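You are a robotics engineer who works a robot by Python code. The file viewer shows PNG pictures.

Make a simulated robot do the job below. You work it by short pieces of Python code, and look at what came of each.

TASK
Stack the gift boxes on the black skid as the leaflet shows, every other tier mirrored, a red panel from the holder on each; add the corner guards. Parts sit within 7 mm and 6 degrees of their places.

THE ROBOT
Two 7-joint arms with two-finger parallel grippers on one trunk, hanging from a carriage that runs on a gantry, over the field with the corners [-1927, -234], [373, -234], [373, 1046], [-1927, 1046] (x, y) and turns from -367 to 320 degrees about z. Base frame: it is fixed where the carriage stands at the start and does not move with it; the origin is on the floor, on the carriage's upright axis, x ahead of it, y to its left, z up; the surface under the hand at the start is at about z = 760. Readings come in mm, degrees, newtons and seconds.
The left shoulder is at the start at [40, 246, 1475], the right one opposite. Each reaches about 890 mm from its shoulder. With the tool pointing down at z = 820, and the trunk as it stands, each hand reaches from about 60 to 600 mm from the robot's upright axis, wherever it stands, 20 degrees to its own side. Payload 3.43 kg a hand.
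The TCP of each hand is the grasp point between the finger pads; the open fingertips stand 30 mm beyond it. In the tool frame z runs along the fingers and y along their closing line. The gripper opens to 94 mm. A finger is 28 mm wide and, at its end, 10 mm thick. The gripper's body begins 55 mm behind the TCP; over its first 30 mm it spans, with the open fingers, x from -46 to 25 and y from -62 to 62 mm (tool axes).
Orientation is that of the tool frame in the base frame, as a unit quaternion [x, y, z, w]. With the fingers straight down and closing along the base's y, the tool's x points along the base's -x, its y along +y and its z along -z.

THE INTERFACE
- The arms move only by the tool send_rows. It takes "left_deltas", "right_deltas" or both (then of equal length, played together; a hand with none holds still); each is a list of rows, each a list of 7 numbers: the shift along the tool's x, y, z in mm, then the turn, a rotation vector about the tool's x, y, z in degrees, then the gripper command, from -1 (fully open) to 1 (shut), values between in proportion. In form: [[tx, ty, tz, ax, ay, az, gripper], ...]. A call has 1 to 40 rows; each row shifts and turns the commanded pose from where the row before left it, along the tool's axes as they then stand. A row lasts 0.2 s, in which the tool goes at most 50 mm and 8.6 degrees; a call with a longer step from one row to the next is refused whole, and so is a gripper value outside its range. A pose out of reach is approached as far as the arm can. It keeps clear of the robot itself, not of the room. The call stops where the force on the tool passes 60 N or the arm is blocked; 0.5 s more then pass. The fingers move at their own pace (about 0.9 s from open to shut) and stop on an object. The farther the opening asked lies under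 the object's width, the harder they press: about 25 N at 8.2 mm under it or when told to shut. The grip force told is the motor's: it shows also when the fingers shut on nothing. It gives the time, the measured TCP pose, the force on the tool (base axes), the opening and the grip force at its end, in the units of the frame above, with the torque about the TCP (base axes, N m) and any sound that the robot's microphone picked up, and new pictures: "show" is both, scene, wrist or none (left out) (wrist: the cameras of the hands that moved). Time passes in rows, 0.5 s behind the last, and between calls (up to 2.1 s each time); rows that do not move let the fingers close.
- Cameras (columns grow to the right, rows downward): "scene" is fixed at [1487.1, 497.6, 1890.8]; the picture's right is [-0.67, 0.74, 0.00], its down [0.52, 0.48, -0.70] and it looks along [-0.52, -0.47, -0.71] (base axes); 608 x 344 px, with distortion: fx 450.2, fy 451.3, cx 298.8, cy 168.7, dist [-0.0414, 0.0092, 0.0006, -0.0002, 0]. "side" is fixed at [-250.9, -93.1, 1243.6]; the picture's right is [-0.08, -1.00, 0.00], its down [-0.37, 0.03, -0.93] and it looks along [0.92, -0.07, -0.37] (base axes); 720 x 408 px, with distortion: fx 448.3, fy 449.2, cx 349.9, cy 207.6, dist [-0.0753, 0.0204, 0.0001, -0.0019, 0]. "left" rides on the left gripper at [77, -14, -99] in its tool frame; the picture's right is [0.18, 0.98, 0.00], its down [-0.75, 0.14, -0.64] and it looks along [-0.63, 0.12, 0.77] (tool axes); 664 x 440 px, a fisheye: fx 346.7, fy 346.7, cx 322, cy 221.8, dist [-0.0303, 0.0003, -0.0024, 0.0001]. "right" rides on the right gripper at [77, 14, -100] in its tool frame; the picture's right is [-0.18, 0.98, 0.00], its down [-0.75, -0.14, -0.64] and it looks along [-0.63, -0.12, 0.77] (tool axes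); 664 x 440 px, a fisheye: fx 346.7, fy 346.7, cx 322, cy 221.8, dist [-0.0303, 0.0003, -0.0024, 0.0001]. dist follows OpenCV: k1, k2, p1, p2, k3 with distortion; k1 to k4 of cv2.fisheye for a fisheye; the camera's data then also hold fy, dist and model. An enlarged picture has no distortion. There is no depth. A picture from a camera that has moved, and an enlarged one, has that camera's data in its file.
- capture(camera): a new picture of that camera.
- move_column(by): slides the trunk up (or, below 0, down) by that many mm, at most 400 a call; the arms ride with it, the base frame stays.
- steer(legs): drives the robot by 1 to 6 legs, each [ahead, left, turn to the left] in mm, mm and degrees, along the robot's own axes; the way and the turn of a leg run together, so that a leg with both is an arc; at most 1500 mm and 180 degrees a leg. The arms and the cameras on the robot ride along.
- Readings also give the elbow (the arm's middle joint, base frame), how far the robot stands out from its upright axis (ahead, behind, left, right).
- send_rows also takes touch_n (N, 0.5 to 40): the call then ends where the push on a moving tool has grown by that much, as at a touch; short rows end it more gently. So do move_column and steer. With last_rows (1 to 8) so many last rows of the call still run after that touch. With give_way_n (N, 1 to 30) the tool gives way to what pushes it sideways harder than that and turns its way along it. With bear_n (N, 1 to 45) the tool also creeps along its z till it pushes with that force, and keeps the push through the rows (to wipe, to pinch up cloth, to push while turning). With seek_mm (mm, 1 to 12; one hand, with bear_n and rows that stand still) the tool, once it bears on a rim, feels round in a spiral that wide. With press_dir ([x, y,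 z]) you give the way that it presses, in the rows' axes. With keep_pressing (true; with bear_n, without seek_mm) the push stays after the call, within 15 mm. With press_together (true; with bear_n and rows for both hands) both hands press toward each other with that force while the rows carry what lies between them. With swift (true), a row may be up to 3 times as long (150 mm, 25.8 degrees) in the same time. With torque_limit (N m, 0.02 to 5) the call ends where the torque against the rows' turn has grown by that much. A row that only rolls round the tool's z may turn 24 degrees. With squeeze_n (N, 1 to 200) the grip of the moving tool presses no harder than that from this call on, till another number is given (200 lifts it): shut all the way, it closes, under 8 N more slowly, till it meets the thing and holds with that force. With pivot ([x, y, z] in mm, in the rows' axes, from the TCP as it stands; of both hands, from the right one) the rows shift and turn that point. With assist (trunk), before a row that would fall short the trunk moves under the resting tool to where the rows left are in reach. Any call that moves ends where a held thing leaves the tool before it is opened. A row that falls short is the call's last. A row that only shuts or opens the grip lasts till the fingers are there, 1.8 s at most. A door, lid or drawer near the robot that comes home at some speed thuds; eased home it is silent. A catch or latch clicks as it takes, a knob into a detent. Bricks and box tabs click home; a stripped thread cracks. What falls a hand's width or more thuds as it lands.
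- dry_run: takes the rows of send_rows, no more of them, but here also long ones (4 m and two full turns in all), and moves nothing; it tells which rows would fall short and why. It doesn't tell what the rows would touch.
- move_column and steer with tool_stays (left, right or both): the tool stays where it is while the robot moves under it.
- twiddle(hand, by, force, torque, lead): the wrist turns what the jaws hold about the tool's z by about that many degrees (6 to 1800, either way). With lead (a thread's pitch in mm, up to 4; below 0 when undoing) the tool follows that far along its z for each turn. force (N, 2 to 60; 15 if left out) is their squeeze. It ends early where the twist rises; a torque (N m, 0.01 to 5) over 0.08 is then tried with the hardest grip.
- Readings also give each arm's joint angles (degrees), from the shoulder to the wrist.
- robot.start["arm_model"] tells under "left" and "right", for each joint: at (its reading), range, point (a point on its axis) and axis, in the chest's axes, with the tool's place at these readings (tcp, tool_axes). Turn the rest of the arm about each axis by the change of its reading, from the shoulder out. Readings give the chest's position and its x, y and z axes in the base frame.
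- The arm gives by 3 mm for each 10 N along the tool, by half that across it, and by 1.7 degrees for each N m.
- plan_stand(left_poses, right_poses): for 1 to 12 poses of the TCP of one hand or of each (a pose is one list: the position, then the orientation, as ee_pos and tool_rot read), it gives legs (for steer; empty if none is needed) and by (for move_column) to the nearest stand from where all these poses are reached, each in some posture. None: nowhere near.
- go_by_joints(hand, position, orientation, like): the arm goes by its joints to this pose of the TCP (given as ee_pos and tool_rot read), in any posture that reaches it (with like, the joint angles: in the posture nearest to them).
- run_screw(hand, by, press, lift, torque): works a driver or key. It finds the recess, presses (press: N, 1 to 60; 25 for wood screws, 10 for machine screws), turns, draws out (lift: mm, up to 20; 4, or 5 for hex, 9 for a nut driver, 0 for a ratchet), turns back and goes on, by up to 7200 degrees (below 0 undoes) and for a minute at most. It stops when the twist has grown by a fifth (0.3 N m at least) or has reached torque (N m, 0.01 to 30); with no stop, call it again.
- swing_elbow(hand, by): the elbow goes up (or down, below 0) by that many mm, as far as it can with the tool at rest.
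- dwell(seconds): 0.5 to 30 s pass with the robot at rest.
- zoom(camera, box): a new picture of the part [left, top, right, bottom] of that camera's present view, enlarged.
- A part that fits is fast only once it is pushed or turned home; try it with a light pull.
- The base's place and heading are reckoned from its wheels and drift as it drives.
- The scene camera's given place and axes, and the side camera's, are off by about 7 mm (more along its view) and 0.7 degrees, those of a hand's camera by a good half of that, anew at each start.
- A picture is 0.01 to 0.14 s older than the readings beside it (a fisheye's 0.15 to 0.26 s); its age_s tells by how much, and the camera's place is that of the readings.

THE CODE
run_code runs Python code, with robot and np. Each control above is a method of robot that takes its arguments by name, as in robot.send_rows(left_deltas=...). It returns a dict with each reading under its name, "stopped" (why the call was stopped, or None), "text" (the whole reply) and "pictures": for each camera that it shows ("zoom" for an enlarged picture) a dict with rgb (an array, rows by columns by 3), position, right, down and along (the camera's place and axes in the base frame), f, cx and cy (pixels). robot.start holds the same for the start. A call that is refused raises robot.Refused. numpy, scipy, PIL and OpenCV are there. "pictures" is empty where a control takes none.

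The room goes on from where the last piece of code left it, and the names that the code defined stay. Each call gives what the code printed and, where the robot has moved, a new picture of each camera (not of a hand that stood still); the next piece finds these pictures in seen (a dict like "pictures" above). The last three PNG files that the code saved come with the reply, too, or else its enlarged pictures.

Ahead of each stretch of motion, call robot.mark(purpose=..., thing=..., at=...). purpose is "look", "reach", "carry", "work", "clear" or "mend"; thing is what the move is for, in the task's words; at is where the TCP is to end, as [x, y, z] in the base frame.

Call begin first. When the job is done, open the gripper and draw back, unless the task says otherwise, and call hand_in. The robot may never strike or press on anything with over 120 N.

Request:
begin()

```text
The code runs in /workdir/runs/start0.
time_s: 0.0
left_ee_pos: [543.8, 0.6, 1072.0]
left_tool_rot: [0.0, 1.0, 0.0, 0.0]
left_ft_force: [0.4, 0.1, -0.1]
left_ft_torque: [0.02, -0.02, -0.02]
left_width: 94.1
left_gripper_force: 0.0
left_joint angles: [30.3, -11.5, -29.5, 72.2, 22.2, -105.0, 9.5]
left_elbow: [230.3, 163.8, 1204.5]
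right_ee_pos: [426.7, -416.2, 1076.2]
right_tool_rot: [0.001, 1.0, 0.0, 0.0]
right_ft_force: [0.6, 0.0, -0.3]
right_ft_torque: [-0.02, -0.03, 0.04]
right_width: 94.0
right_gripper_force: 0.1
right_joint angles: [73.0, 67.8, -92.0, 99.2, -73.4, -9.1, 120.3]
right_elbow: [190.5, -547.8, 1426.1]
trunk travel left (down, up): [-628.0, 153.0]
robot x, y, heading: [0.1, -1.3, 0.1]
stands out: [590.0, 94.0, 314.0, 617.0]
chest position: [-0.3, 0.3, 1475.1]
chest axes: [[1.0, 0.0, 0.0], [0.0, 1.0, 0.0], [0.0, 0.0, 1.0]]
at 0 s; pictures: scene, right, left, side
```

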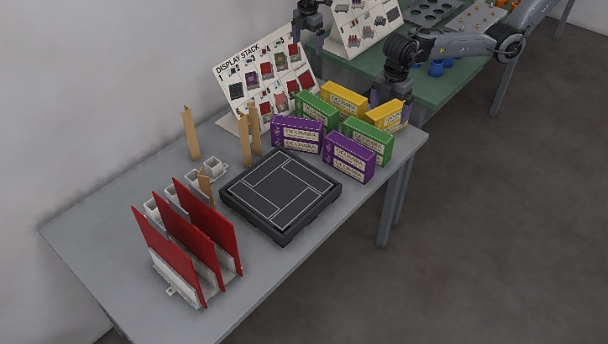

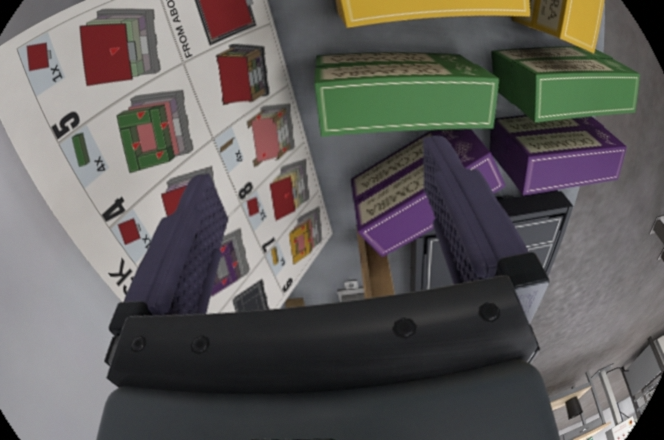

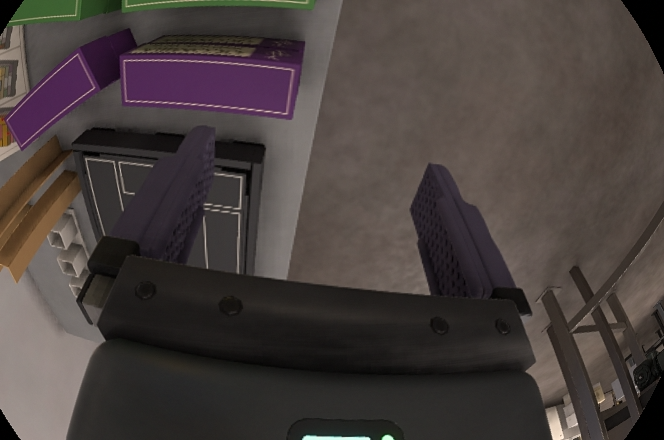

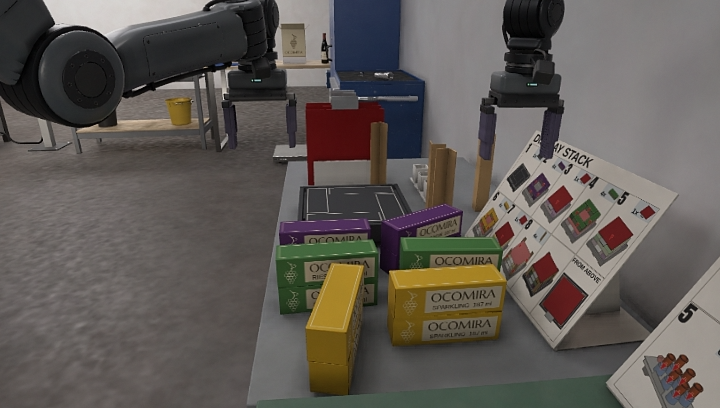

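```python
import json
print(robot.start.keys())
for k,v in robot.start['pictures'].items():
    print(k, {a:b for a,b in v.items() if a!='rgb'})
print(robot.start['arm_model'])
from PIL import Image
r=robot.zoom(camera='side', box=[460,120,690,360])
Image.fromarray(r['pictures']['zoom']['rgb']).save('z1.png')
print({a:b for a,b in r['pictures']['zoom'].items() if a!='rgb'}, r['pictures']['zoom']['rgb'].shape)
r=robot.zoom(camera='scene', box=[205,15,335,145])
Image.fromarray(r['pictures']['zoom']['rgb']).save('z2.png')
r=robot.zoom(camera='right', box=[0,0,340,320])
Image.fromarray(r['pictures']['zoom']['rgb']).save('z3.png')
```

```text
dict_keys(['stopped', 'text', 'time_s', 'left_ee_pos', 'left_tool_rot', 'left_ft_force', 'left_ft_torque', 'left_width', 'left_gripper_force', 'left_joint angles', 'left_elbow', 'right_ee_pos', 'right_tool_rot', 'right_ft_force', 'right_ft_torque', 'right_width', 'right_gripper_force', 'right_joint angles', 'right_elbow', 'trunk travel left (down, up)', 'robot x, y, heading', 'stands out', 'chest position', 'chest axes', 'pictures', 'arm_model'])
scene {'position': array([1487.1,  497.6, 1890.8]), 'right': array([-0.6735,  0.7392,  0.    ]), 'down': array([ 0.5243,  0.4777, -0.7049]), 'along': array([-0.5211, -0.4747, -0.7093]), 'f': 450.2, 'cx': 298.8, 'cy': 168.7, 'fy': 451.3, 'dist': array([-0.0414,  0.0092,  0.0006, -0.0002,  0.    ]), 'model': 'radial', 'age_s': 0.119}
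right {'position': array([ 349.8, -404.6, 1174.7]), 'right': array([1.865e-01, 9.824e-01, 2.000e-04]), 'down': array([ 0.754 , -0.1433,  0.641 ]), 'along': array([ 0.6297, -0.1194, -0.7675]), 'f': 346.7, 'cx': 322.0, 'cy': 221.8, 'fy': 346.7, 'dist': array([-0.0303,  0.0003, -0.0024,  0.0001]), 'model': 'fisheye', 'age_s': 0.203}
left {'position': array([ 466.1,  -11.6, 1171.4]), 'right': array([-0.1836,  0.983 , -0.0013]), 'down': array([0.7535, 0.1415, 0.642 ]), 'along': array([ 0.6312,  0.1169, -0.7667]), 'f': 346.7, 'cx': 322.0, 'cy': 221.8, 'fy': 346.7, 'dist': array([-0.0303,  0.0003, -0.0024,  0.0001]), 'model': 'fisheye', 'age_s': 0.187}
side {'position': array([-250.9,  -93.1, 1243.6]), 'right': array([-0.0751, -0.9972,  0.    ]), 'down': array([-0.3729,  0.0281, -0.9275]), 'along': array([ 0.9248, -0.0696, -0.3739]), 'f': 448.3, 'cx': 349.9, 'cy': 207.6, 'fy': 449.2, 'dist': array([-0.0753,  0.0204,  0.0001, -0.0019,  0.    ]), 'model': 'radial', 'age_s': 0.105}
{'left': {'at': [30.26, -11.54, -29.55, 72.2, 22.25, -105.01, 9.52], 'range': [[-66.0, 170.0], [-23.0, 147.0], [-147.0, 147.0], [2.0, 144.0], [-84.0, 84.0], [-115.0, 115.0], [-172.0, 172.0]], 'point': [[40.0, 173.2, 0.0], [40.0, 246.2, 0.0], [90.2, 225.8, -86.0], [229.2, 163.3, -270.3], [469.0, 14.4, -232.6], [543.5, 2.0, -212.4], [543.5, 2.0, -267.4]], 'axis': [[0.0, -1.0, 0.0], [0.8638, 0.0, 0.5039], [-0.4937, 0.2001, 0.8463], [-0.5137, -0.8524, -0.0982], [-0.2556, 0.0428, 0.9658], [-0.1653, -0.9862, 0.0], [-0.0003, 0.0, 1.0]], 'slides': [False, False, False, False, False, False, False], 'tcp': [543.5, 1.9, -402.4], 'tool_axes': [[-1.0, -0.0001, -0.0003], [-0.0001, 1.0, 0.0], [0.0003, 0.0, -1.0]]}, 'right': {'at': [73.02, 67.81, -92.03, 99.25, -73.4, -9.07, 120.27], 'range': [[-66.0, 170.0], [-23.0, 147.0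], [-147.0, 147.0], [2.0, 144.0], [-84.0, 84.0], [-115.0, 115.0], [-172.0, 172.0]], 'point': [[40.0, -173.2, 0.0], [40.0, -246.2, 0.0], [76.7, -340.3, -11.2], [189.7, -548.1, -46.9], [433.2, -427.2, -131.8], [426.9, -416.6, -208.9], [426.9, -416.6, -263.9]], 'axis': [[0.0, -1.0, 0.0], [-0.2921, 0.0, -0.9564], [0.3612, -0.926, -0.1103], [0.3233, 0.0134, 0.9462], [0.497, -0.8533, -0.1577], [0.8641, 0.5034, -0.0004], [-0.0004, -0.0001, -1.0]], 'slides': [False, False, False, False, False, False, False], 'tcp': [426.9, -416.6, -398.9], 'tool_axes': [[-1.0, 0.0009, 0.0004], [0.0009, 1.0, -0.0001], [-0.0004, -0.0001, -1.0]]}}
{'position': array([-250.9,  -93.1, 1243.6]), 'right': array([-0.0751, -0.9972,  0.    ]), 'down': array([-0.3729,  0.0281, -0.9275]), 'along': array([ 0.9248, -0.0696, -0.3739]), 'f': 733.7, 'cx': 68.1, 'cy': 149.8, 'age_s': 0.105} (411, 720, 3)
at 0 s; pictures: z1.png, z2.png, z3.png
```

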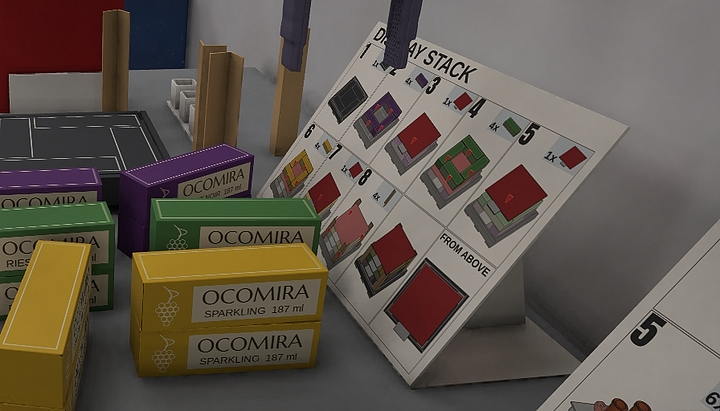

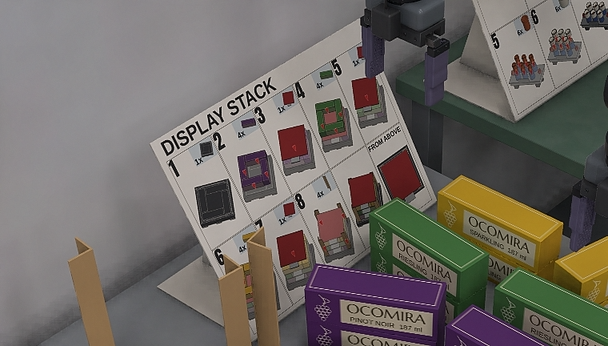

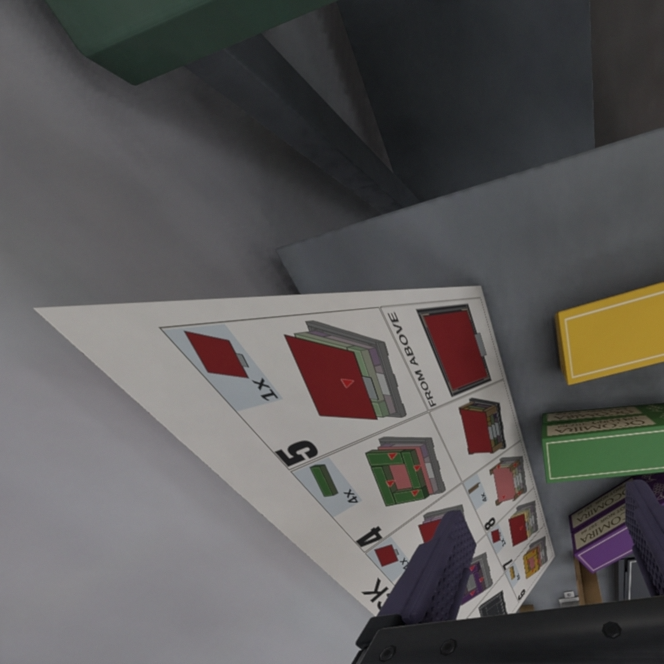

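```python
def zoom(cam, box, name=None):
    r=robot.zoom(camera=cam, box=[int(b) for b in box])
    p=r['pictures']['zoom']
    if name: Image.fromarray(p['rgb']).save(name)
    return p
p1=zoom('scene',[215,62,275,110],'z1.png')
p2=zoom('scene',[255,32,315,85],'z2.png')
p3=zoom('scene',[240,65,320,125],'z3.png')
for p in (p1,p2,p3): print(p['f'],p['rgb'].shape)
```

```text
3224.6 (346, 608, 3)
2914.4 (346, 608, 3)
2587.8 (346, 608, 3)
at 0 s; pictures: z1.png, z2.png, z3.png
```

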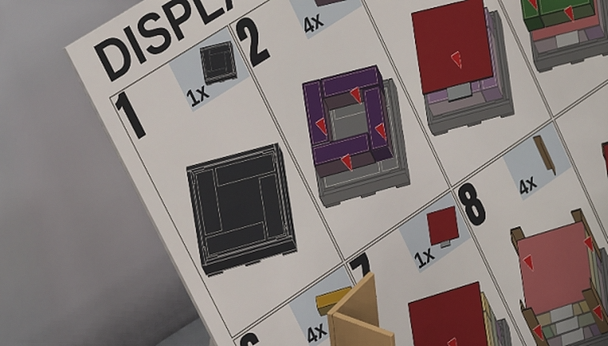

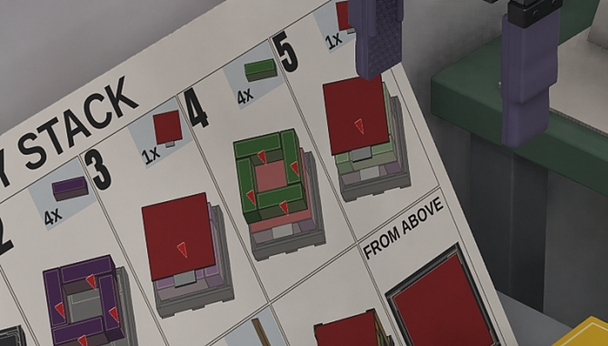

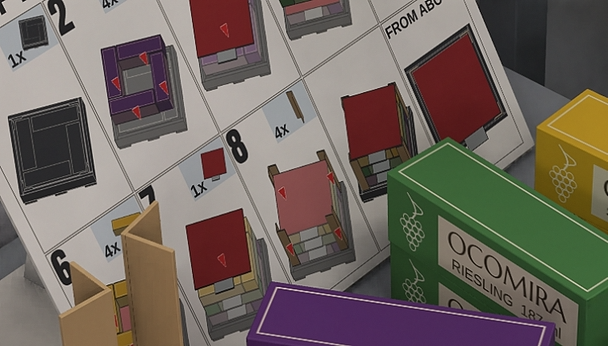

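```python
p1=zoom('side',[495,155,595,230],'z1.png')
p2=zoom('side',[555,190,655,270],'z2.png')
p3=zoom('side',[490,240,610,340],'z3.png')
for p in (p1,p2,p3): print(p['f'],p['rgb'].shape)
```

```text
2404.1 (411, 720, 3)
2226.1 (411, 720, 3)
1774.8 (411, 720, 3)
at 0 s; pictures: z1.png, z2.png, z3.png
```

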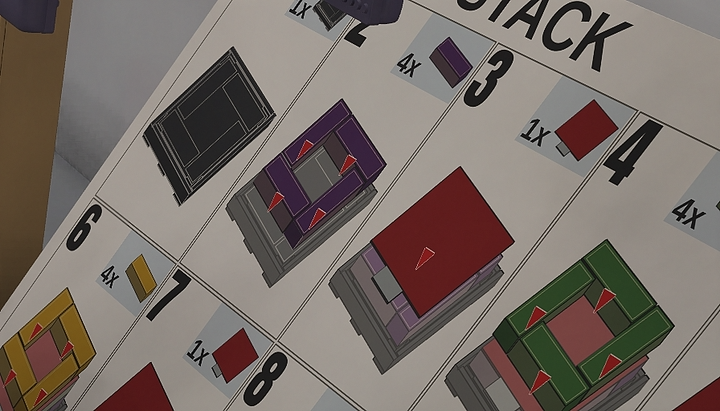

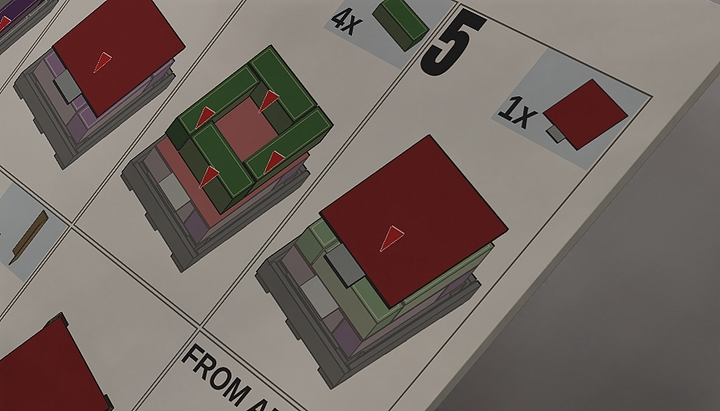

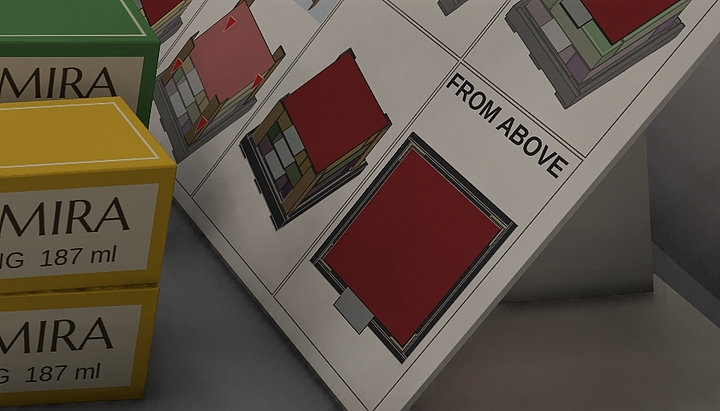

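```python
p1=zoom('scene',[205,140,355,255],'z1.png')
p2=zoom('scene',[115,165,260,315],'z2.png')
p3=zoom('scene',[165,95,285,215],'z3.png')
for p in (p1,p2,p3): print(p['f'],p['rgb'].shape)
```

```text
1352.6 (346, 608, 3)
1029.4 (346, 608, 3)
1293.9 (346, 608, 3)
at 0 s; pictures: z1.png, z2.png, z3.png
```

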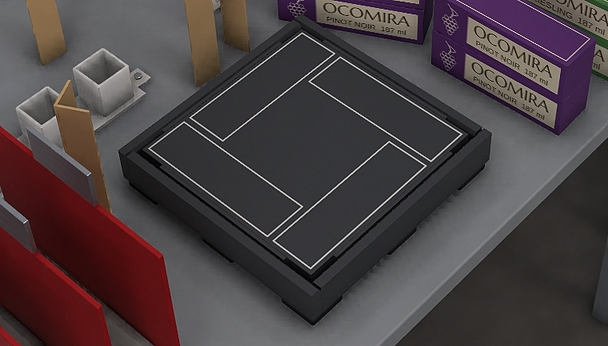

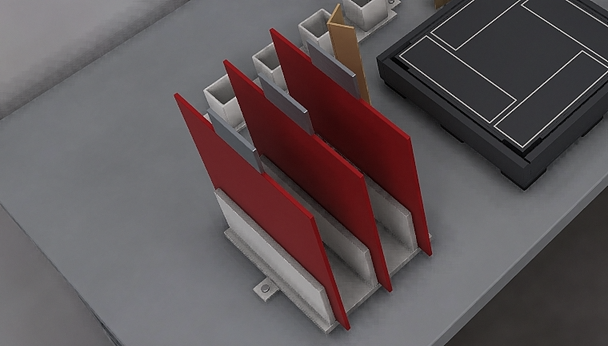

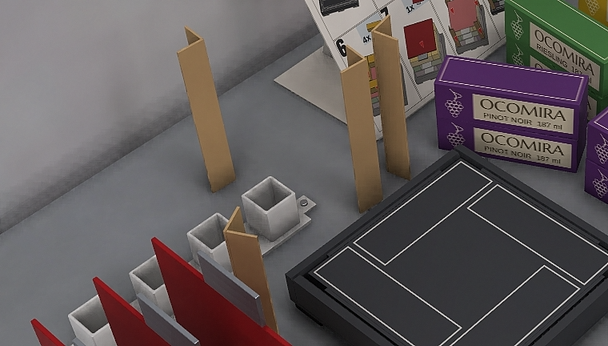

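```python
p1=zoom('side',[285,80,425,190],'z1.png')
p2=zoom('side',[285,160,445,240],'z2.png')
p3=zoom('side',[395,120,515,220],'z3.png')
for p in (p1,p2,p3): print(p['f'],p['rgb'].shape)
```

```text
1663.8 (411, 720, 3)
2009.3 (411, 720, 3)
1821.5 (411, 720, 3)
at 0 s; pictures: z1.png, z2.png, z3.png
```

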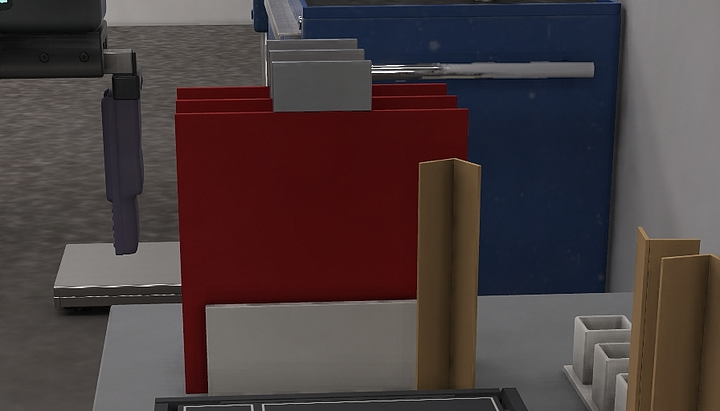

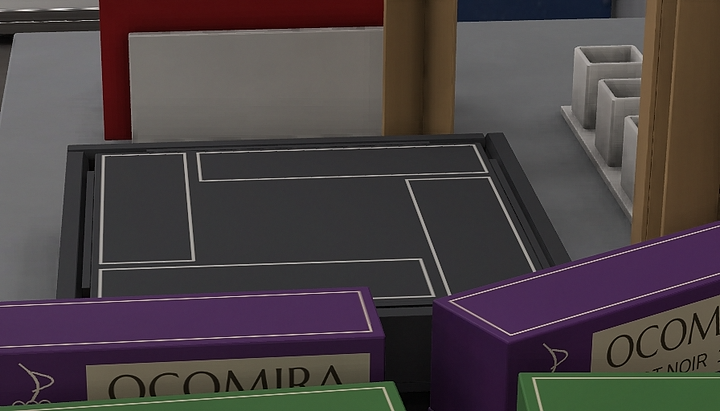

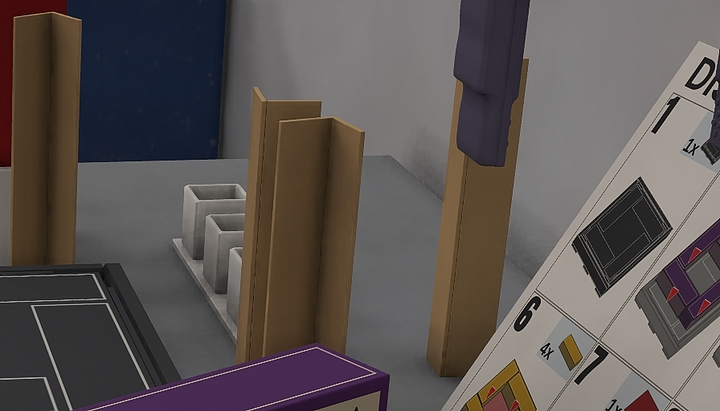

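```python
import cv2, pickle
from scipy.spatial.transform import Rotation as Rot
from scipy.optimize import least_squares
np.set_printoptions(precision=2, suppress=True, linewidth=160)
def camR(p): return np.array([p['right'],p['down'],p['along']],float)
def proj(p,X):
    X=np.atleast_2d(np.asarray(X,float))
    c=(X-p['position'])@camR(p).T
    fy=p.get('fy',p['f']); m=p.get('model')
    if m=='fisheye':
        r=np.hypot(c[:,0],c[:,1]); th=np.arctan2(r,c[:,2]); k=p['dist']
        td=th*(1+k[0]*th**2+k[1]*th**4+k[2]*th**6+k[3]*th**8)
        x=c[:,0]/np.maximum(r,1e-9)*td; y=c[:,1]/np.maximum(r,1e-9)*td
    else:
        x=c[:,0]/c[:,2]; y=c[:,1]/c[:,2]
        if m=='radial':
            k1,k2,p1_,p2_,k3=p['dist']; r2=x*x+y*y; d=1+k1*r2+k2*r2**2+k3*r2**3
            x,y=x*d+2*p1_*x*y+p2_*(r2+2*x*x), y*d+p1_*(r2+2*y*y)+2*p2_*x*y
    return np.stack([p['f']*x+p['cx'],fy*y+p['cy']],1)
def ray(p,uv):
    uv=np.atleast_2d(np.asarray(uv,float)); fy=p.get('fy',p['f']); m=p.get('model')
    x=(uv[:,0]-p['cx'])/p['f']; y=(uv[:,1]-p['cy'])/fy
    if m=='fisheye':
        td=np.hypot(x,y); th=td.copy(); k=p['dist']
        for _ in range(30): th=td/(1+k[0]*th**2+k[1]*th**4+k[2]*th**6+k[3]*th**8)
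        s=np.sin(th)/np.maximum(td,1e-9); c=np.stack([x*s,y*s,np.cos(th)],1)
    else:
        if m=='radial':
            K=np.array([[p['f'],0,p['cx']],[0,fy,p['cy']],[0,0,1]])
            q=cv2.undistortPoints(uv.reshape(-1,1,2),K,np.array(p['dist'])).reshape(-1,2); x,y=q[:,0],q[:,1]
        c=np.stack([x,y,np.ones_like(x)],1)
    d=c@camR(p); return d/np.linalg.norm(d,axis=1,keepdims=True)
def onz(p,uv,z):
    d=ray(p,uv); t=(z-p['position'][2])/d[:,2]; return p['position']+d*t[:,None]
def tri(obs):
    A=np.zeros((3,3)); b=np.zeros(3)
    for p,uv in obs:
        d=ray(p,uv)[0]; M=np.eye(3)-np.outer(d,d); A+=M; b+=M@p['position']
    X=np.linalg.solve(A,b)
    res=[np.linalg.norm(np.cross(X-p['position'],ray(p,uv)[0])) for p,uv in obs]
    return X,res
S0=robot.start['pictures']
def warp(p,O,ex,ey,w,h):
    # picture of plane O+i*ex+j*ey
    i,j=np.meshgrid(np.arange(w),np.arange(h))
    X=np.asarray(O,float)+i.reshape(-1,1)*np.asarray(ex,float)+j.reshape(-1,1)*np.asarray(ey,float)
    uv=proj(p,X).astype(np.float32).reshape(h,w,2)
    front=(((X-p['position'])@p['along'])>0).reshape(h,w)|(p.get('model')=='fisheye')
    uv[~front]=-100
    im=cv2.remap(p['rgb'],uv[...,0],uv[...,1],cv2.INTER_CUBIC)
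    m=(uv[...,0]>=0)&(uv[...,1]>=0)&(uv[...,0]<=p['rgb'].shape[1]-1)&(uv[...,1]<=p['rgb'].shape[0]-1)
    return im,m
def mosaic(cam,box,scale=6):
    # undistorted pinhole picture at 'scale' magnification stitched from zooms (fixed cameras)
    base=S0[cam]; H,W=base['rgb'].shape[:2]
    f=base['f']*scale
    c=np.array([[box[0],box[1]],[box[2],box[3]]],float)
    out={'position':base['position'].copy(),'right':base['right'],'down':base['down'],'along':base['along'],'f':f,
         'cx':(base['cx']-box[0])*scale,'cy':(base['cy']-box[1])*scale}
    w=int((box[2]-box[0])*scale); h=int((box[3]-box[1])*scale)
    im=np.zeros((h,w,3),np.float32); wt=np.zeros((h,w),np.float32)
    tw,th=W/scale,H/scale
    for y in np.arange(box[1]-3,box[3],th*0.85):
        for x in np.arange(box[0]-3,box[2],tw*0.88):
            x0=min(max(0,x),W-tw-1); y0=min(max(0,y),H-th-1)
            p=zoom(cam,[x0,y0,x0+tw,y0+th])
            s=f/p['f']
            M=np.array([[s,0,out['cx']-s*p['cx']],[0,s,out['cy']-s*p['cy']]])
            a=cv2.warpAffine(p['rgb'].astype(np.float32),M,(w,h),flags=cv2.INTER_CUBIC)
            ph,pw=p['rgb'].shape[:2]
            yy,xx=np.mgrid[:ph,:pw]; k=np.minimum(np.minimum(xx,pw-1-xx),np.minimum(yy,ph-1-yy)).astype(np.float32); k=np.clip(k-2,0,20)
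            k=cv2.warpAffine(k,M,(w,h))
            im+=a*k[...,None]; wt+=k
    out['rgb']=np.clip(im/np.maximum(wt,1e-6)[...,None],0,255).astype(np.uint8)
    return out
import time; t=time.time()
MS=mosaic('scene',[110,0,440,330]); MD=mosaic('side',[200,70,700,405])
print(time.time()-t, MS['rgb'].shape, MD['rgb'].shape)
Image.fromarray(MS['rgb']).save('MS.png'); Image.fromarray(MD['rgb']).save('MD.png')
```

```text
85.0332202911377 (1980, 1980, 3) (2010, 3000, 3)
at 0 s; pictures: MS.png
```

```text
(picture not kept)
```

View /workdir/runs/start0/MD.png

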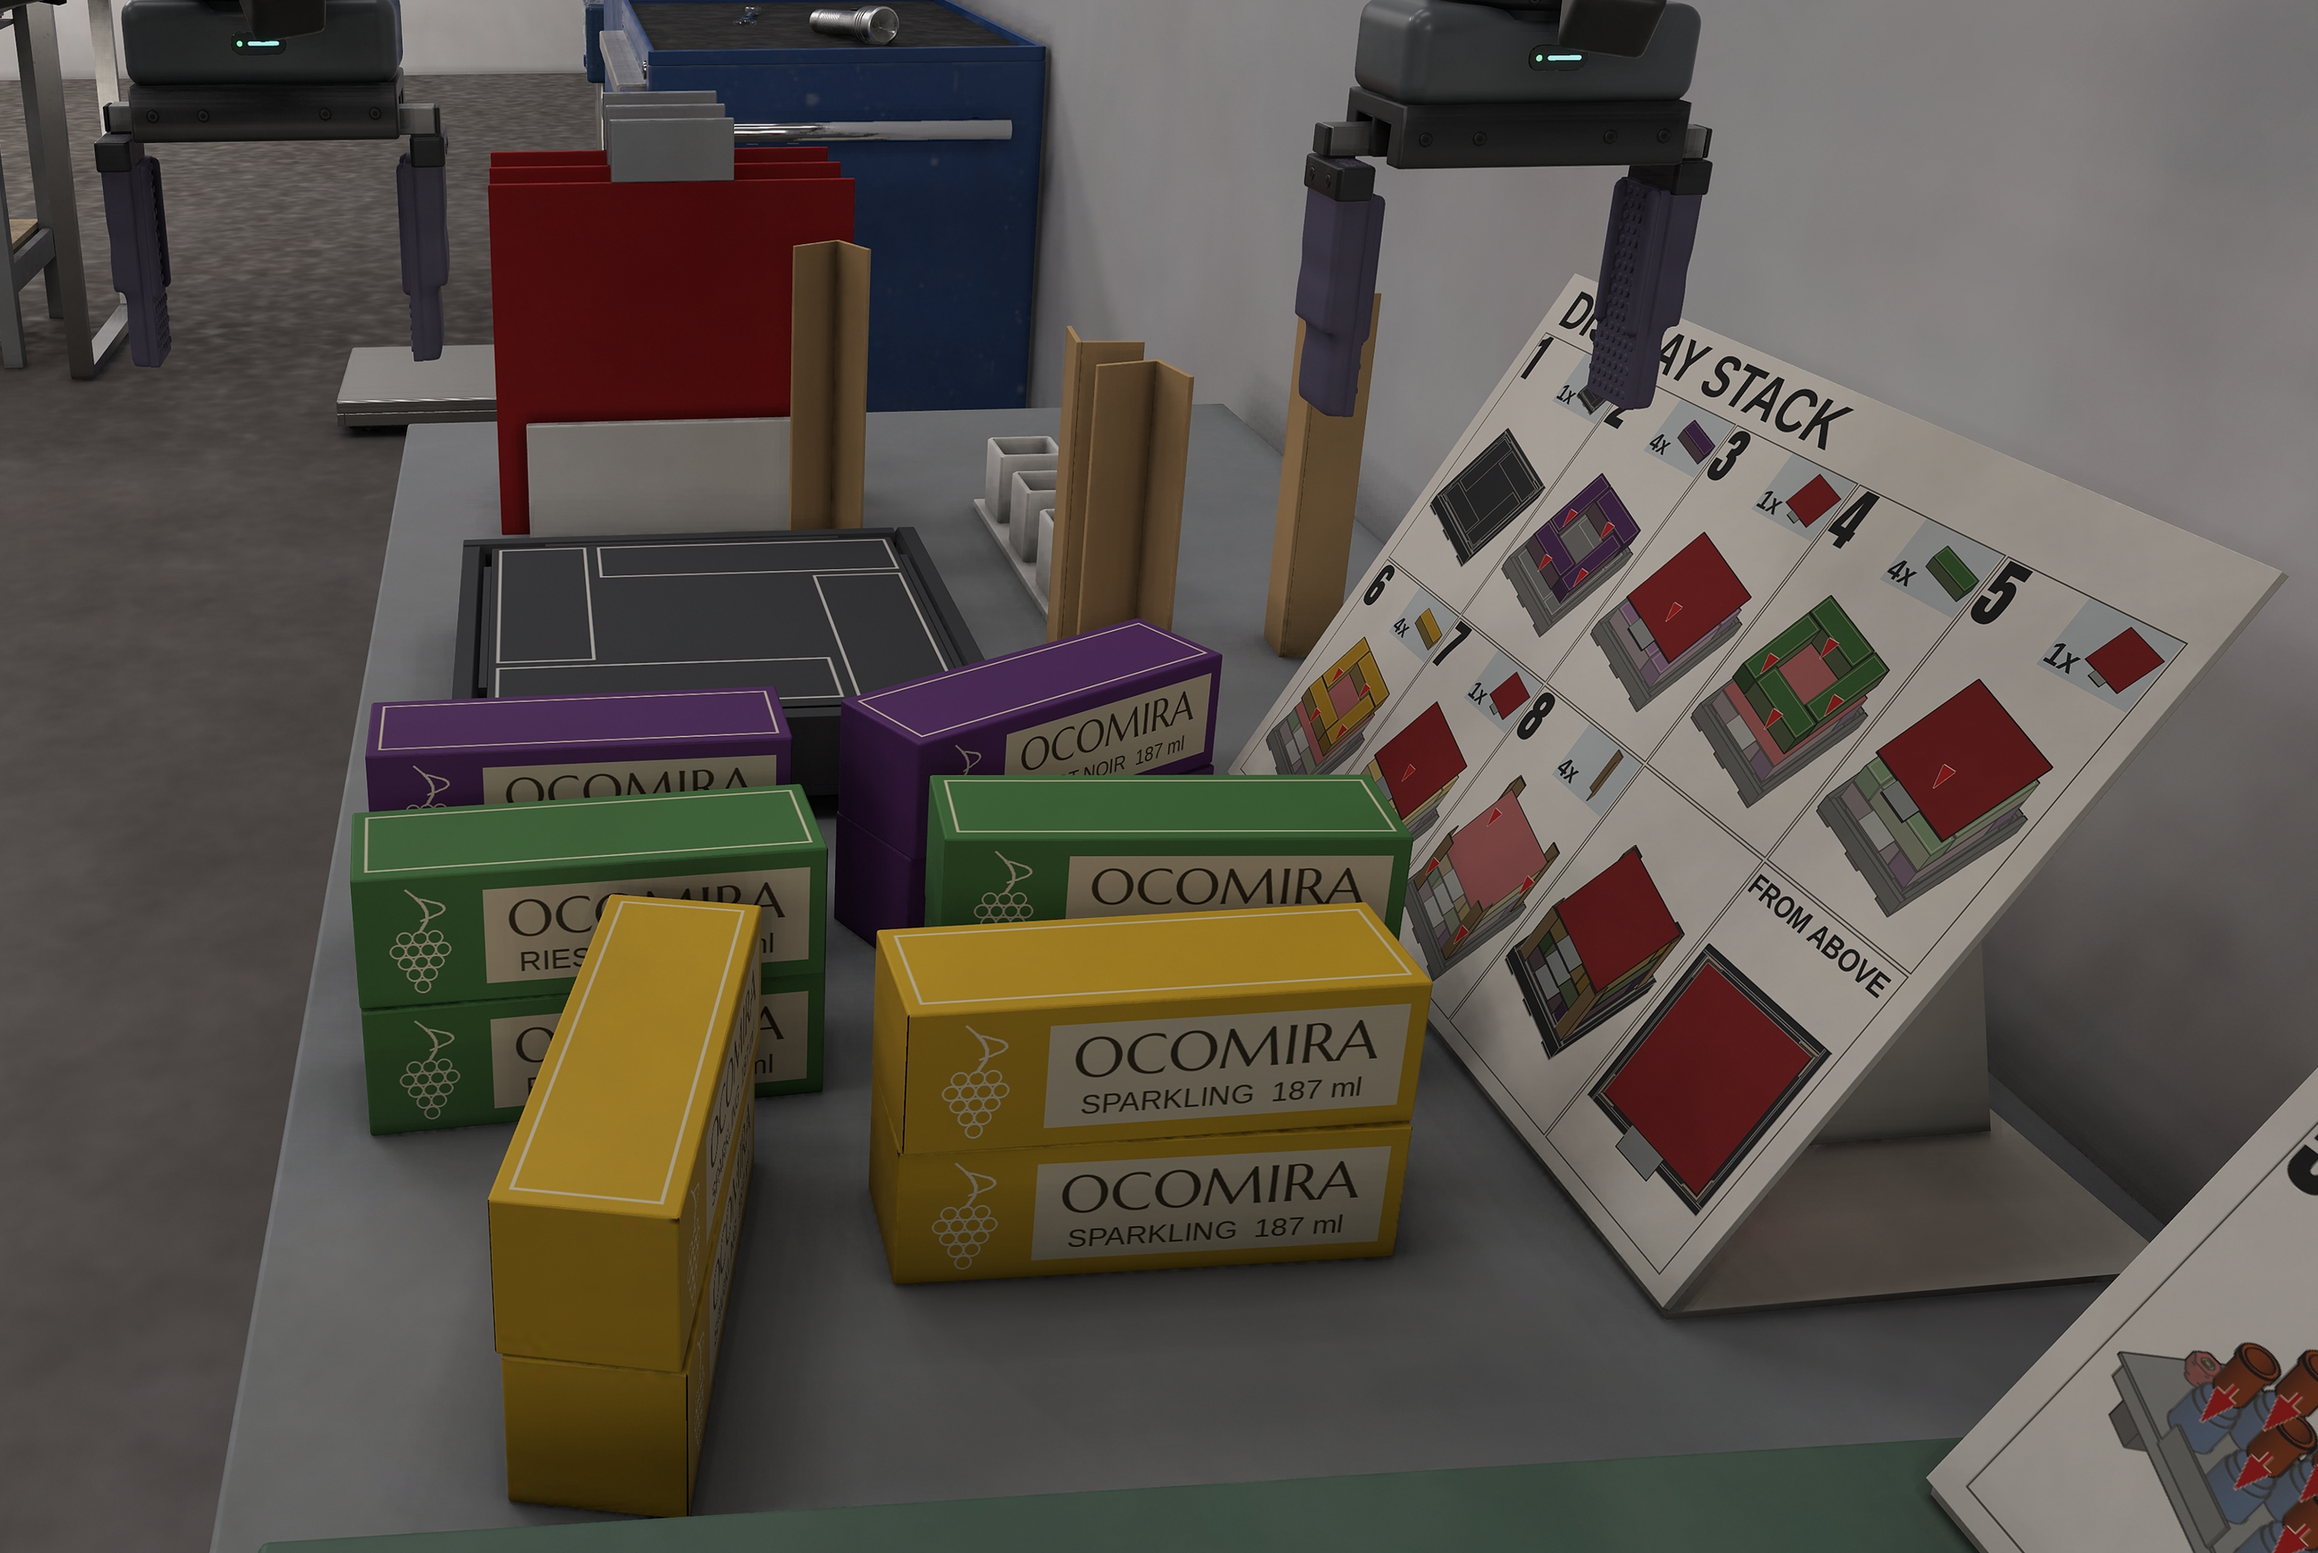

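```python
ZL1=zoom('left',[40,100,280,300],'z1.png')
ZL2=zoom('left',[110,0,330,140],'z2.png')
ZR1=zoom('right',[400,100,640,300],'z3.png')
for p in (ZL1,ZL2,ZR1): print({a:b for a,b in p.items() if a!='rgb'},p['rgb'].shape)
```

```text
{'position': array([ 466.1,  -11.6, 1171.4]), 'right': array([-0.18,  0.98, -0.  ]), 'down': array([0.75, 0.14, 0.64]), 'along': array([ 0.63,  0.12, -0.77]), 'f': 627.3, 'cx': 740.3, 'cy': 393.5, 'age_s': 0.187} (664, 664, 3)
{'position': array([ 466.1,  -11.6, 1171.4]), 'right': array([-0.18,  0.98, -0.  ]), 'down': array([0.75, 0.14, 0.64]), 'along': array([ 0.63,  0.12, -0.77]), 'f': 726.7, 'cx': 644.1, 'cy': 756.4, 'age_s': 0.187} (664, 664, 3)
{'position': array([ 349.8, -404.6, 1174.7]), 'right': array([0.19, 0.98, 0.  ]), 'down': array([ 0.75, -0.14,  0.64]), 'along': array([ 0.63, -0.12, -0.77]), 'f': 519.6, 'cx': -119.5, 'cy': 390.5, 'age_s': 0.203} (664, 664, 3)
at 0 s; pictures: z1.png, z2.png, z3.png
```

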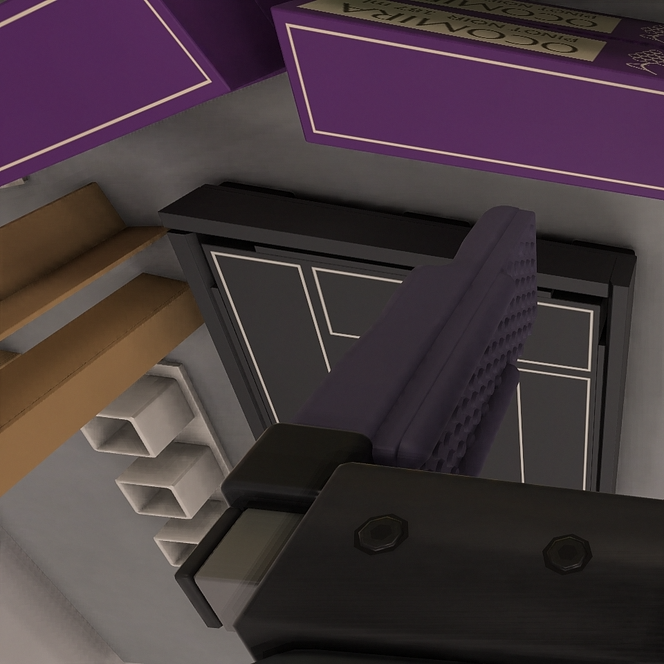

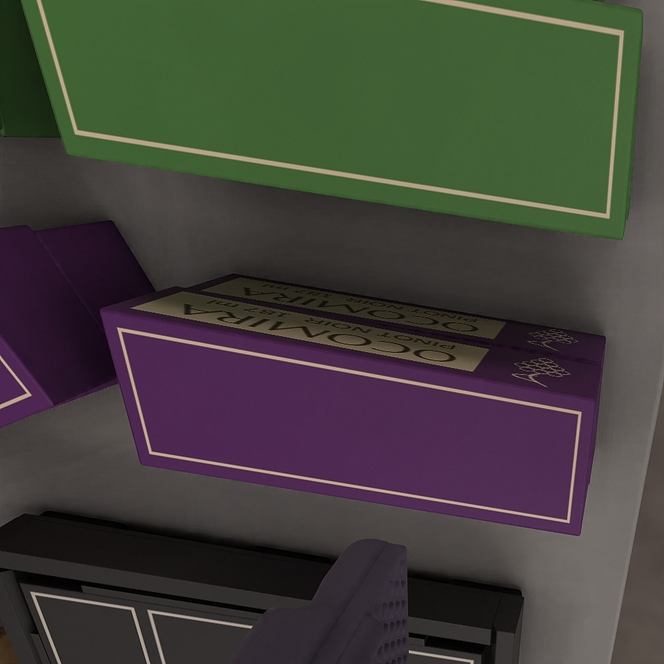

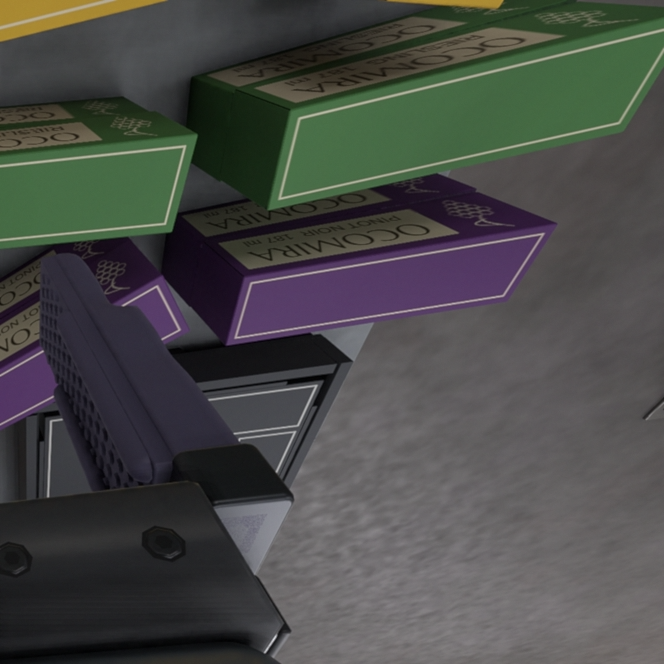

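```python
ks=1980/1932; kd=3000/2341
def S(*uv): return (MS,np.array(uv)*ks)
def D(*uv): return (MD,np.array(uv)*kd)
rough={
'PA':[(S(967,673),D(1218,659)),(S(1245,713),D(931,744)),(S(1229,762),D(867,708)),(S(944,722),D(1149,629))],
'PB':[(S(1311,765),D(786,739)),(S(1553,895),D(382,757)),(S(1508,940),D(385,714)),(S(1262,803),D(769,698))],
'GA':[(S(1143,527),D(1409,838)),(S(1335,645),D(968,839)),(S(1283,679),D(955,788)),(S(1091,557),D(1373,787))],
'GB':[(S(1410,681),D(818,849)),(S(1659,798),D(369,880)),(S(1620,839),D(370,825)),(S(1369,718),D(794,797))],
'YA':[(S(1285,477),D(1425,985)),(S(1499,577),D(932,1014)),(S(1460,612),D(903,944)),(S(1243,510),D(1367,916))],
'YB':[(S(1503,663),D(753,918)),(S(1677,580),D(671,1214)),(S(1552,697),D(628,909))],
'R3':[(S(1161,1095),D(600,665)),(S(1233,1142),D(502,668)),(S(1008,1342),D(504,556)),(S(935,1289),D(592,553))],
'R4':[(S(762,1058),D(907,574)),(S(992,1221),D(608,582)),(S(924,1280),D(605,553)),(S(692,1109),D(895,545))],
}
RX={}
for k,v in rough.items():
    RX[k]=np.array([tri(o)[0] for o in v]); print(k,RX[k].round(1).tolist(),[round(tri(o)[1][0],1) for o in v], np.linalg.norm(np.diff(RX[k],axis=0),axis=1))
print('fingers L', tri([S(1712,730),D(152,368)]), tri([S(1538,638),D(431,362)]))
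print('fingers R', tri([S(1222,315),D(1340,418)]), tri([S(1090,255),D(1640,410)]))
print('table', tri([S(1228,527),D(1683,1322)]), tri([S(596,402),D(1591,277)]), tri([S(487,947),D(1295,663)]))
```

```text
PA [[613.5, -402.5, 887.5], [527.2, -254.9, 887.9], [566.7, -233.9, 887.1], [654.4, -381.7, 886.3]] [np.float64(11.5), np.float64(10.4), np.float64(9.9), np.float64(11.1)] [170.99  44.72 171.82]
PB [[536.5, -196.1, 887.5], [528.3, -29.9, 886.6], [573.5, -27.9, 885.7], [581.6, -194.7, 887.2]] [np.float64(10.4), np.float64(8.6), np.float64(8.3), np.float64(11.4)] [166.4   45.27 166.97]
GA [[432.5, -420.8, 889.3], [441.3, -254.5, 888.8], [487.1, -258.0, 887.6], [478.1, -424.3, 888.4]] [np.float64(12.7), np.float64(11.4), np.float64(11.2), np.float64(12.7)] [166.54  45.97 166.55]
GB [[437.4, -198.4, 888.8], [420.9, -32.3, 887.8], [465.2, -29.2, 887.4], [481.6, -194.7, 888.7]] [np.float64(12.1), np.float64(8.3), np.float64(8.0), np.float64(12.3)] [166.94  44.36 166.36]
YA [[329.2, -386.4, 890.2], [318.8, -219.7, 890.6], [363.6, -217.2, 890.0], [375.4, -383.8, 889.8]] [np.float64(14.2), np.float64(12.0), np.float64(11.4), np.float64(13.6)] [166.99  44.8  166.99]
YB [[385.0, -168.3, 889.4], [234.7, -135.7, 883.2], [392.2, -126.1, 890.5]] [np.float64(11.0), np.float64(16.2), np.float64(11.5)] [153.96 157.99]
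R3 [[751.3, -123.2, 832.5], [750.2, -72.8, 832.4], [926.3, -71.0, 831.0], [927.4, -122.3, 831.0]] [np.float64(8.4), np.float64(8.1), np.float64(7.5), np.float64(6.8)] [ 50.42 176.08  51.29]
R4 [[879.4, -303.9, 831.9], [876.3, -130.8, 831.7], [927.2, -130.2, 831.1], [930.2, -304.7, 831.6]] [np.float64(8.3), np.float64(7.6), np.float64(7.0), np.float64(7.7)] [173.16  50.93 174.46]
fingers L (array([ 530.58,   45.53, 1048.36]), [np.float64(9.324710255541593), np.float64(9.324710255541662)]) (array([ 533.28,  -58.71, 1050.12]), [np.float64(10.70686965690758), np.float64(10.706869656907523)])
fingers R (array([ 422.79, -370.71, 1057.52]), [np.float64(13.204202552483235), np.float64(13.204202552483276)]) (array([ 424.89, -476.5 , 1057.4 ]), [np.float64(12.365907276097097), np.float64(12.365907276097216)])
table (array([ 283.12, -469.69,  786.18]), [np.float64(14.85246290310132), np.float64(14.852462903101314)]) (array([ 714.28, -600.21, 1039.04]), [np.float64(10.720608639778), np.float64(10.72060863977797)]) (array([ 892.15, -545.95,  764.89]), [np.float64(9.577826459822564), np.float64(9.57782645982271)])
at 0 s; pictures: none, as the robot has not moved
```

```python
from scipy.ndimage import map_coordinates, gaussian_filter
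def ridge_side(p,a,b,search=8,n=24,trim=0.08,mincon=18):
    # sub-pixel points on a bright thin line from a to b (pixels)
    g=p.get('_g')
    if g is None:
        g=p['rgb'].astype(np.float32).min(2)*0.7+p['rgb'].astype(np.float32).mean(2)*0.3
        p['_g']=g
    a=np.array(a,float); b=np.array(b,float); L=np.linalg.norm(b-a); d=(b-a)/L; nn=np.array([-d[1],d[0]])
    s=np.arange(-search-6,search+6.01,0.25); pts=[]
    H,W=g.shape
    for t in np.linspace(trim,1-trim,n):
        c=a+(b-a)*t
        if not(8<c[0]<W-8 and 8<c[1]<H-8): continue
        prof=np.mean([map_coordinates(g,[(c+d*k)[1]+s*nn[1],(c+d*k)[0]+s*nn[0]],order=1,mode='nearest') for k in (-2,-1,0,1,2)],0)
        w=20
        con=prof[w:-w]-np.maximum(prof[:-2*w],prof[2*w:])
        i=int(np.argmax(con))
        if con[i]<mincon: continue
        i+=w; seg=prof[i-w:i+w+1]; base=max(seg[0],seg[-1]); ww=np.clip(seg-(base+0.35*(seg.max()-base)),0,None)
        off=(ww*s[i-w:i+w+1]).sum()/ww.sum()
        pts.append((t*L,off))
    if len(pts)<5: return None
    P=np.array(pts); best=None
    for i in range(len(P)):
        for j in range(i+2,len(P)):
            m=(P[j,1]-P[i,1])/(P[j,0]-P[i,0]); r=np.abs(P[:,1]-P[i,1]-m*(P[:,0]-P[i,0]))<0.6
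            if abs(m)*L<2.5*search and (best is None or r.sum()>best.sum()): best=r
    if best is None or best.sum()<5: return None
    P=P[best]; m,c0=np.polyfit(P[:,0],P[:,1],1)
    e=[P[0,0],P[-1,0]]
    return np.array([a+d*x+nn*(m*x+c0) for x in e]), len(P)/n
def rect_pts(c,yaw,L,W):
    u=np.array([np.cos(yaw),np.sin(yaw),0]); v=np.array([-u[1],u[0],0]); c=np.array(c,float)
    return np.array([c-u*L/2-v*W/2,c+u*L/2-v*W/2,c+u*L/2+v*W/2,c-u*L/2+v*W/2])
# rough, point based bundle adjustment
pts={}
def add(name,*obs): pts.setdefault(name,[]).extend(obs)
for k,v in rough.items():
    for i,o in enumerate(v):
        if k=='YB' and i==1: add(f'{k}{i}',('scene',)+o[0]); continue
        add(f'{k}{i}',('scene',)+o[0],('side',)+o[1])
L2=lambda *uv:('left',ZL2,np.array(uv,float)); L1=lambda *uv:('left',ZL1,np.array(uv,float)); R1=lambda *uv:('right',ZR1,np.array(uv,float))
add('PB0',L2(119,329),R1(251,281)); add('PB1',L2(580,413),R1(544,232)); add('PB2',L2(570,521),R1(503,295)); add('PB3',L2(151,452),R1(238,337))
add('GB0',R1(299,117)); add('GB1',L2(623,32)); add('GB2',L2(609,216),R1(619,122)); add('GB3',L2(77,132),R1(279,200))
add('GA1',R1(184,145)); add('GA2',R1(168,224)); add('PA1',R1(158,285)); add('PA2',R1(180,329),L1(211,81))
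add('R10',('scene',)+S(991,884),L1(211,251)); add('R11',('scene',)+S(1055,924),L1(301,266))
add('R20',('scene',)+S(1066,931),L1(313,267)); add('R23',('scene',)+S(1005,978),L1(331,334),('side',)+D(838,664))
add('R21',('scene',)+S(1303,1080),L1(592,309),R1(317,384)); add('R22',('scene',)+S(1243,1133),L1(590,369),R1(299,418),('side',)+D(502,676))
add('R31',L1(589,378))
pts={k:v for k,v in pts.items() if len(v)>1}
cams=['scene','side','left','right']
def corr(p,d):
    # d: position shift (3) and rotation vector in degrees (3), both in the camera's own axes
    q=dict(p); R=camR(p); U,_,Vt=np.linalg.svd(R); R=U@Vt
    q['position']=p['position']+d[:3]@R
    R2=Rot.from_rotvec(np.radians(d[3:6])).as_matrix().T@R
    q['right'],q['down'],q['along']=R2; return q
names=list(pts)
X0=np.array([tri([(p,uv) for c,p,uv in pts[n]])[0] for n in names])
sig={'scene':[7,7,12,.7,.7,.7],'side':[7,7,12,.7,.7,.7],'left':[3,3,4,.35,.35,.35],'right':[3,3,4,.35,.35,.35]}
def f(x):
    cd={c:x[6*i:6*i+6] for i,c in enumerate(cams)}; X=x[24:].reshape(-1,3); r=[]
    for n,P in zip(names,X):
        for c,p,uv in pts[n]: r+=list((proj(corr(p,cd[c]),P)[0]-uv)/1.5)
    for c in cams: r+=list(cd[c]/np.array(sig[c]))
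    zb=np.array([P[2] for n,P in zip(names,X) if n[0]!='R']); r+=list((zb-zb.mean())/0.5)
    zb=np.array([P[2] for n,P in zip(names,X) if n[0]=='R']); r+=list((zb-zb.mean())/0.5)
    return np.array(r)
sol=least_squares(f,np.r_[np.zeros(24),X0.ravel()],loss='soft_l1')
CD={c:sol.x[6*i:6*i+6] for i,c in enumerate(cams)}; print(CD)
XP=dict(zip(names,sol.x[24:].reshape(-1,3)))
for n in names: print(n,XP[n],[np.round(np.linalg.norm(proj(corr(p,CD[c]),XP[n])[0]-uv),1) for c,p,uv in pts[n]])
```

```text
{'scene': array([ 0.78,  3.37, -0.82, -0.96, -0.13,  0.81]), 'side': array([ 0.37,  0.79,  2.99, -0.21,  0.18,  0.16]), 'left': array([-1.53,  1.23,  0.78, -0.13, -0.01, -0.09]), 'right': array([ 0.48, -1.45, -2.82, -0.04,  0.38, -0.  ])}
PA0 [ 624.98 -401.56  869.3 ] [np.float64(0.5), np.float64(0.2)]
PA1 [ 543.61 -252.46  869.32] [np.float64(2.9), np.float64(0.7), np.float64(1.1)]
PA2 [ 583.28 -231.38  869.17] [np.float64(2.7), np.float64(0.6), np.float64(0.5), np.float64(0.3)]
PA3 [ 666.09 -380.67  868.96] [np.float64(0.5), np.float64(1.0)]
PB0 [ 553.59 -192.23  869.24] [np.float64(0.4), np.float64(0.8), np.float64(0.5), np.float64(1.1)]
PB1 [550.62 -23.09 869.2 ] [np.float64(0.6), np.float64(0.8), np.float64(1.1), np.float64(0.3)]
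PB2 [594.98 -21.79 868.93] [np.float64(0.7), np.float64(0.7), np.float64(0.7), np.float64(1.6)]
PB3 [ 597.45 -190.75  869.44] [np.float64(3.0), np.float64(2.2), np.float64(1.0), np.float64(1.2)]
GA0 [ 443.83 -419.41  869.36] [np.float64(1.1), np.float64(0.7)]
GA1 [ 457.05 -251.22  869.25] [np.float64(1.0), np.float64(0.6), np.float64(0.6)]
GA2 [ 502.05 -254.6   869.1 ] [np.float64(1.4), np.float64(1.0), np.float64(3.3)]
GA3 [ 489.1  -422.81  869.13] [np.float64(0.2), np.float64(0.2)]
GB0 [ 453.81 -193.22  869.28] [np.float64(3.4), np.float64(0.7), np.float64(0.8)]
GB1 [443.93 -24.52 868.98] [np.float64(1.0), np.float64(0.9), np.float64(0.3)]
GB2 [487.93 -21.83 869.24] [np.float64(1.3), np.float64(1.3), np.float64(0.3), np.float64(0.3)]
GB3 [ 498.21 -190.34  869.4 ] [np.float64(3.2), np.float64(3.7), np.float64(1.1), np.float64(1.7)]
YA0 [ 340.89 -383.87  869.05] [np.float64(0.9), np.float64(0.6)]
YA1 [ 336.09 -215.25  869.18] [np.float64(0.4), np.float64(0.1)]
YA2 [ 381.05 -213.14  869.31] [np.float64(1.4), np.float64(0.6)]
YA3 [ 387.46 -381.56  869.2 ] [np.float64(0.4), np.float64(0.2)]
YB0 [ 403.81 -163.11  869.19] [np.float64(0.2), np.float64(0.1)]
YB2 [ 413.45 -119.24  869.43] [np.float64(4.2), np.float64(0.8)]
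R30 [ 769.13 -120.15  815.71] [np.float64(0.3), np.float64(0.3)]
R31 [768.94 -69.06 815.72] [np.float64(0.6), np.float64(0.8), np.float64(0.7)]
R32 [943.98 -68.99 815.65] [np.float64(1.2), np.float64(1.1)]
R33 [ 944.3  -120.9   815.59] [np.float64(0.9), np.float64(0.9)]
R40 [ 893.32 -304.08  815.51] [np.float64(0.5), np.float64(0.3)]
R41 [ 893.21 -128.98  815.7 ] [np.float64(0.2), np.float64(0.4)]
R42 [ 943.91 -128.9   815.58] [np.float64(0.5), np.float64(0.4)]
R43 [ 944.04 -305.3   815.53] [np.float64(0.6), np.float64(0.4)]
R10 [ 709.75 -304.23  815.58] [np.float64(0.4), np.float64(0.3)]
R11 [ 710.37 -252.2   815.68] [np.float64(1.2), np.float64(0.8)]
R20 [ 709.76 -244.43  815.6 ] [np.float64(0.1), np.float64(0.0)]
R23 [ 760.91 -244.79  815.67] [np.float64(0.6), np.float64(1.5), np.float64(0.4)]
R21 [709.22 -69.33 815.5 ] [np.float64(0.4), np.float64(0.9), np.float64(0.3)]
R22 [759.87 -69.03 815.41] [np.float64(1.4), np.float64(0.4), np.float64(5.7), np.float64(0.5)]
at 0 s; pictures: none, as the robot has not moved
```

```python
MSc=corr(MS,CD['scene']); MDc=corr(MD,CD['side'])
def T(s,d):
    X,r=tri([(MSc,np.array(s)*ks),(MDc,np.array(d)*kd)]); return X,round(r[0],1)
print('leaf TL',T((596,402),(1591,277)),'BR',T((1228,527),(1683,1322)))
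print('frame TL',T((628,437),(1561,337)),'from above TL',T((1073,405),(1782,868)))
print('tips L', T((1712,730),(152,368)), T((1538,638),(431,362)))
print('tips R', T((1222,315),(1340,418)), T((1090,255),(1640,410)))
print('guard foot',T((487,947),(1295,663)))
A=T((596,402),(1591,277))[0]; B=T((1228,527),(1683,1322))[0]; C=T((1073,405),(1782,868))[0]; E=T((628,437),(1561,337))[0]
TRc=onz(MDc,np.array([2305,576])*kd,A[2])[0]; print(TRc)
ex=(TRc-A); Wd=np.linalg.norm(ex); ex/=Wd; ey=B-A; ey-=ex*(ey@ex); Hd=np.linalg.norm(ey); ey/=Hd; print(Wd,Hd,ex,ey)
s=0.22
a,_=warp(MDc,A,ex*s,ey*s,int(Wd/s),int(Hd/s)); b,_=warp(MSc,A,ex*s,ey*s,int(Wd/s),int(Hd/s))
Image.fromarray(np.clip(a*1.6,0,255).astype(np.uint8)).save('z1.png'); Image.fromarray(np.clip(b*1.35,0,255).astype(np.uint8)).save('z2.png')
LEAF=(A,ex,ey,Wd,Hd)
```

```text
leaf TL (array([ 718.86, -600.23, 1023.14]), np.float64(0.0)) BR (array([ 294.23, -469.16,  761.7 ]), np.float64(0.6))
frame TL (array([ 709.69, -586.6 ,  997.93]), np.float64(2.2)) from above TL (array([ 385.8 , -532.15,  882.81]), np.float64(0.1))
tips L (array([ 555.64,   54.56, 1035.54]), np.float64(1.0)) (array([ 553.5 ,  -52.03, 1036.11]), np.float64(0.6))
tips R (array([ 431.2 , -367.57, 1040.4 ]), np.float64(0.4)) (array([ 430.66, -473.73, 1040.03]), np.float64(1.5))
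guard foot (array([ 903.82, -548.83,  746.63]), np.float64(0.8))
[ 300.71 -617.73 1023.14]
418.514050433293 300.7800892288267 [-1.   -0.04  0.  ] [-0.02  0.49 -0.87]
at 0 s; pictures: z1.png, z2.png
```

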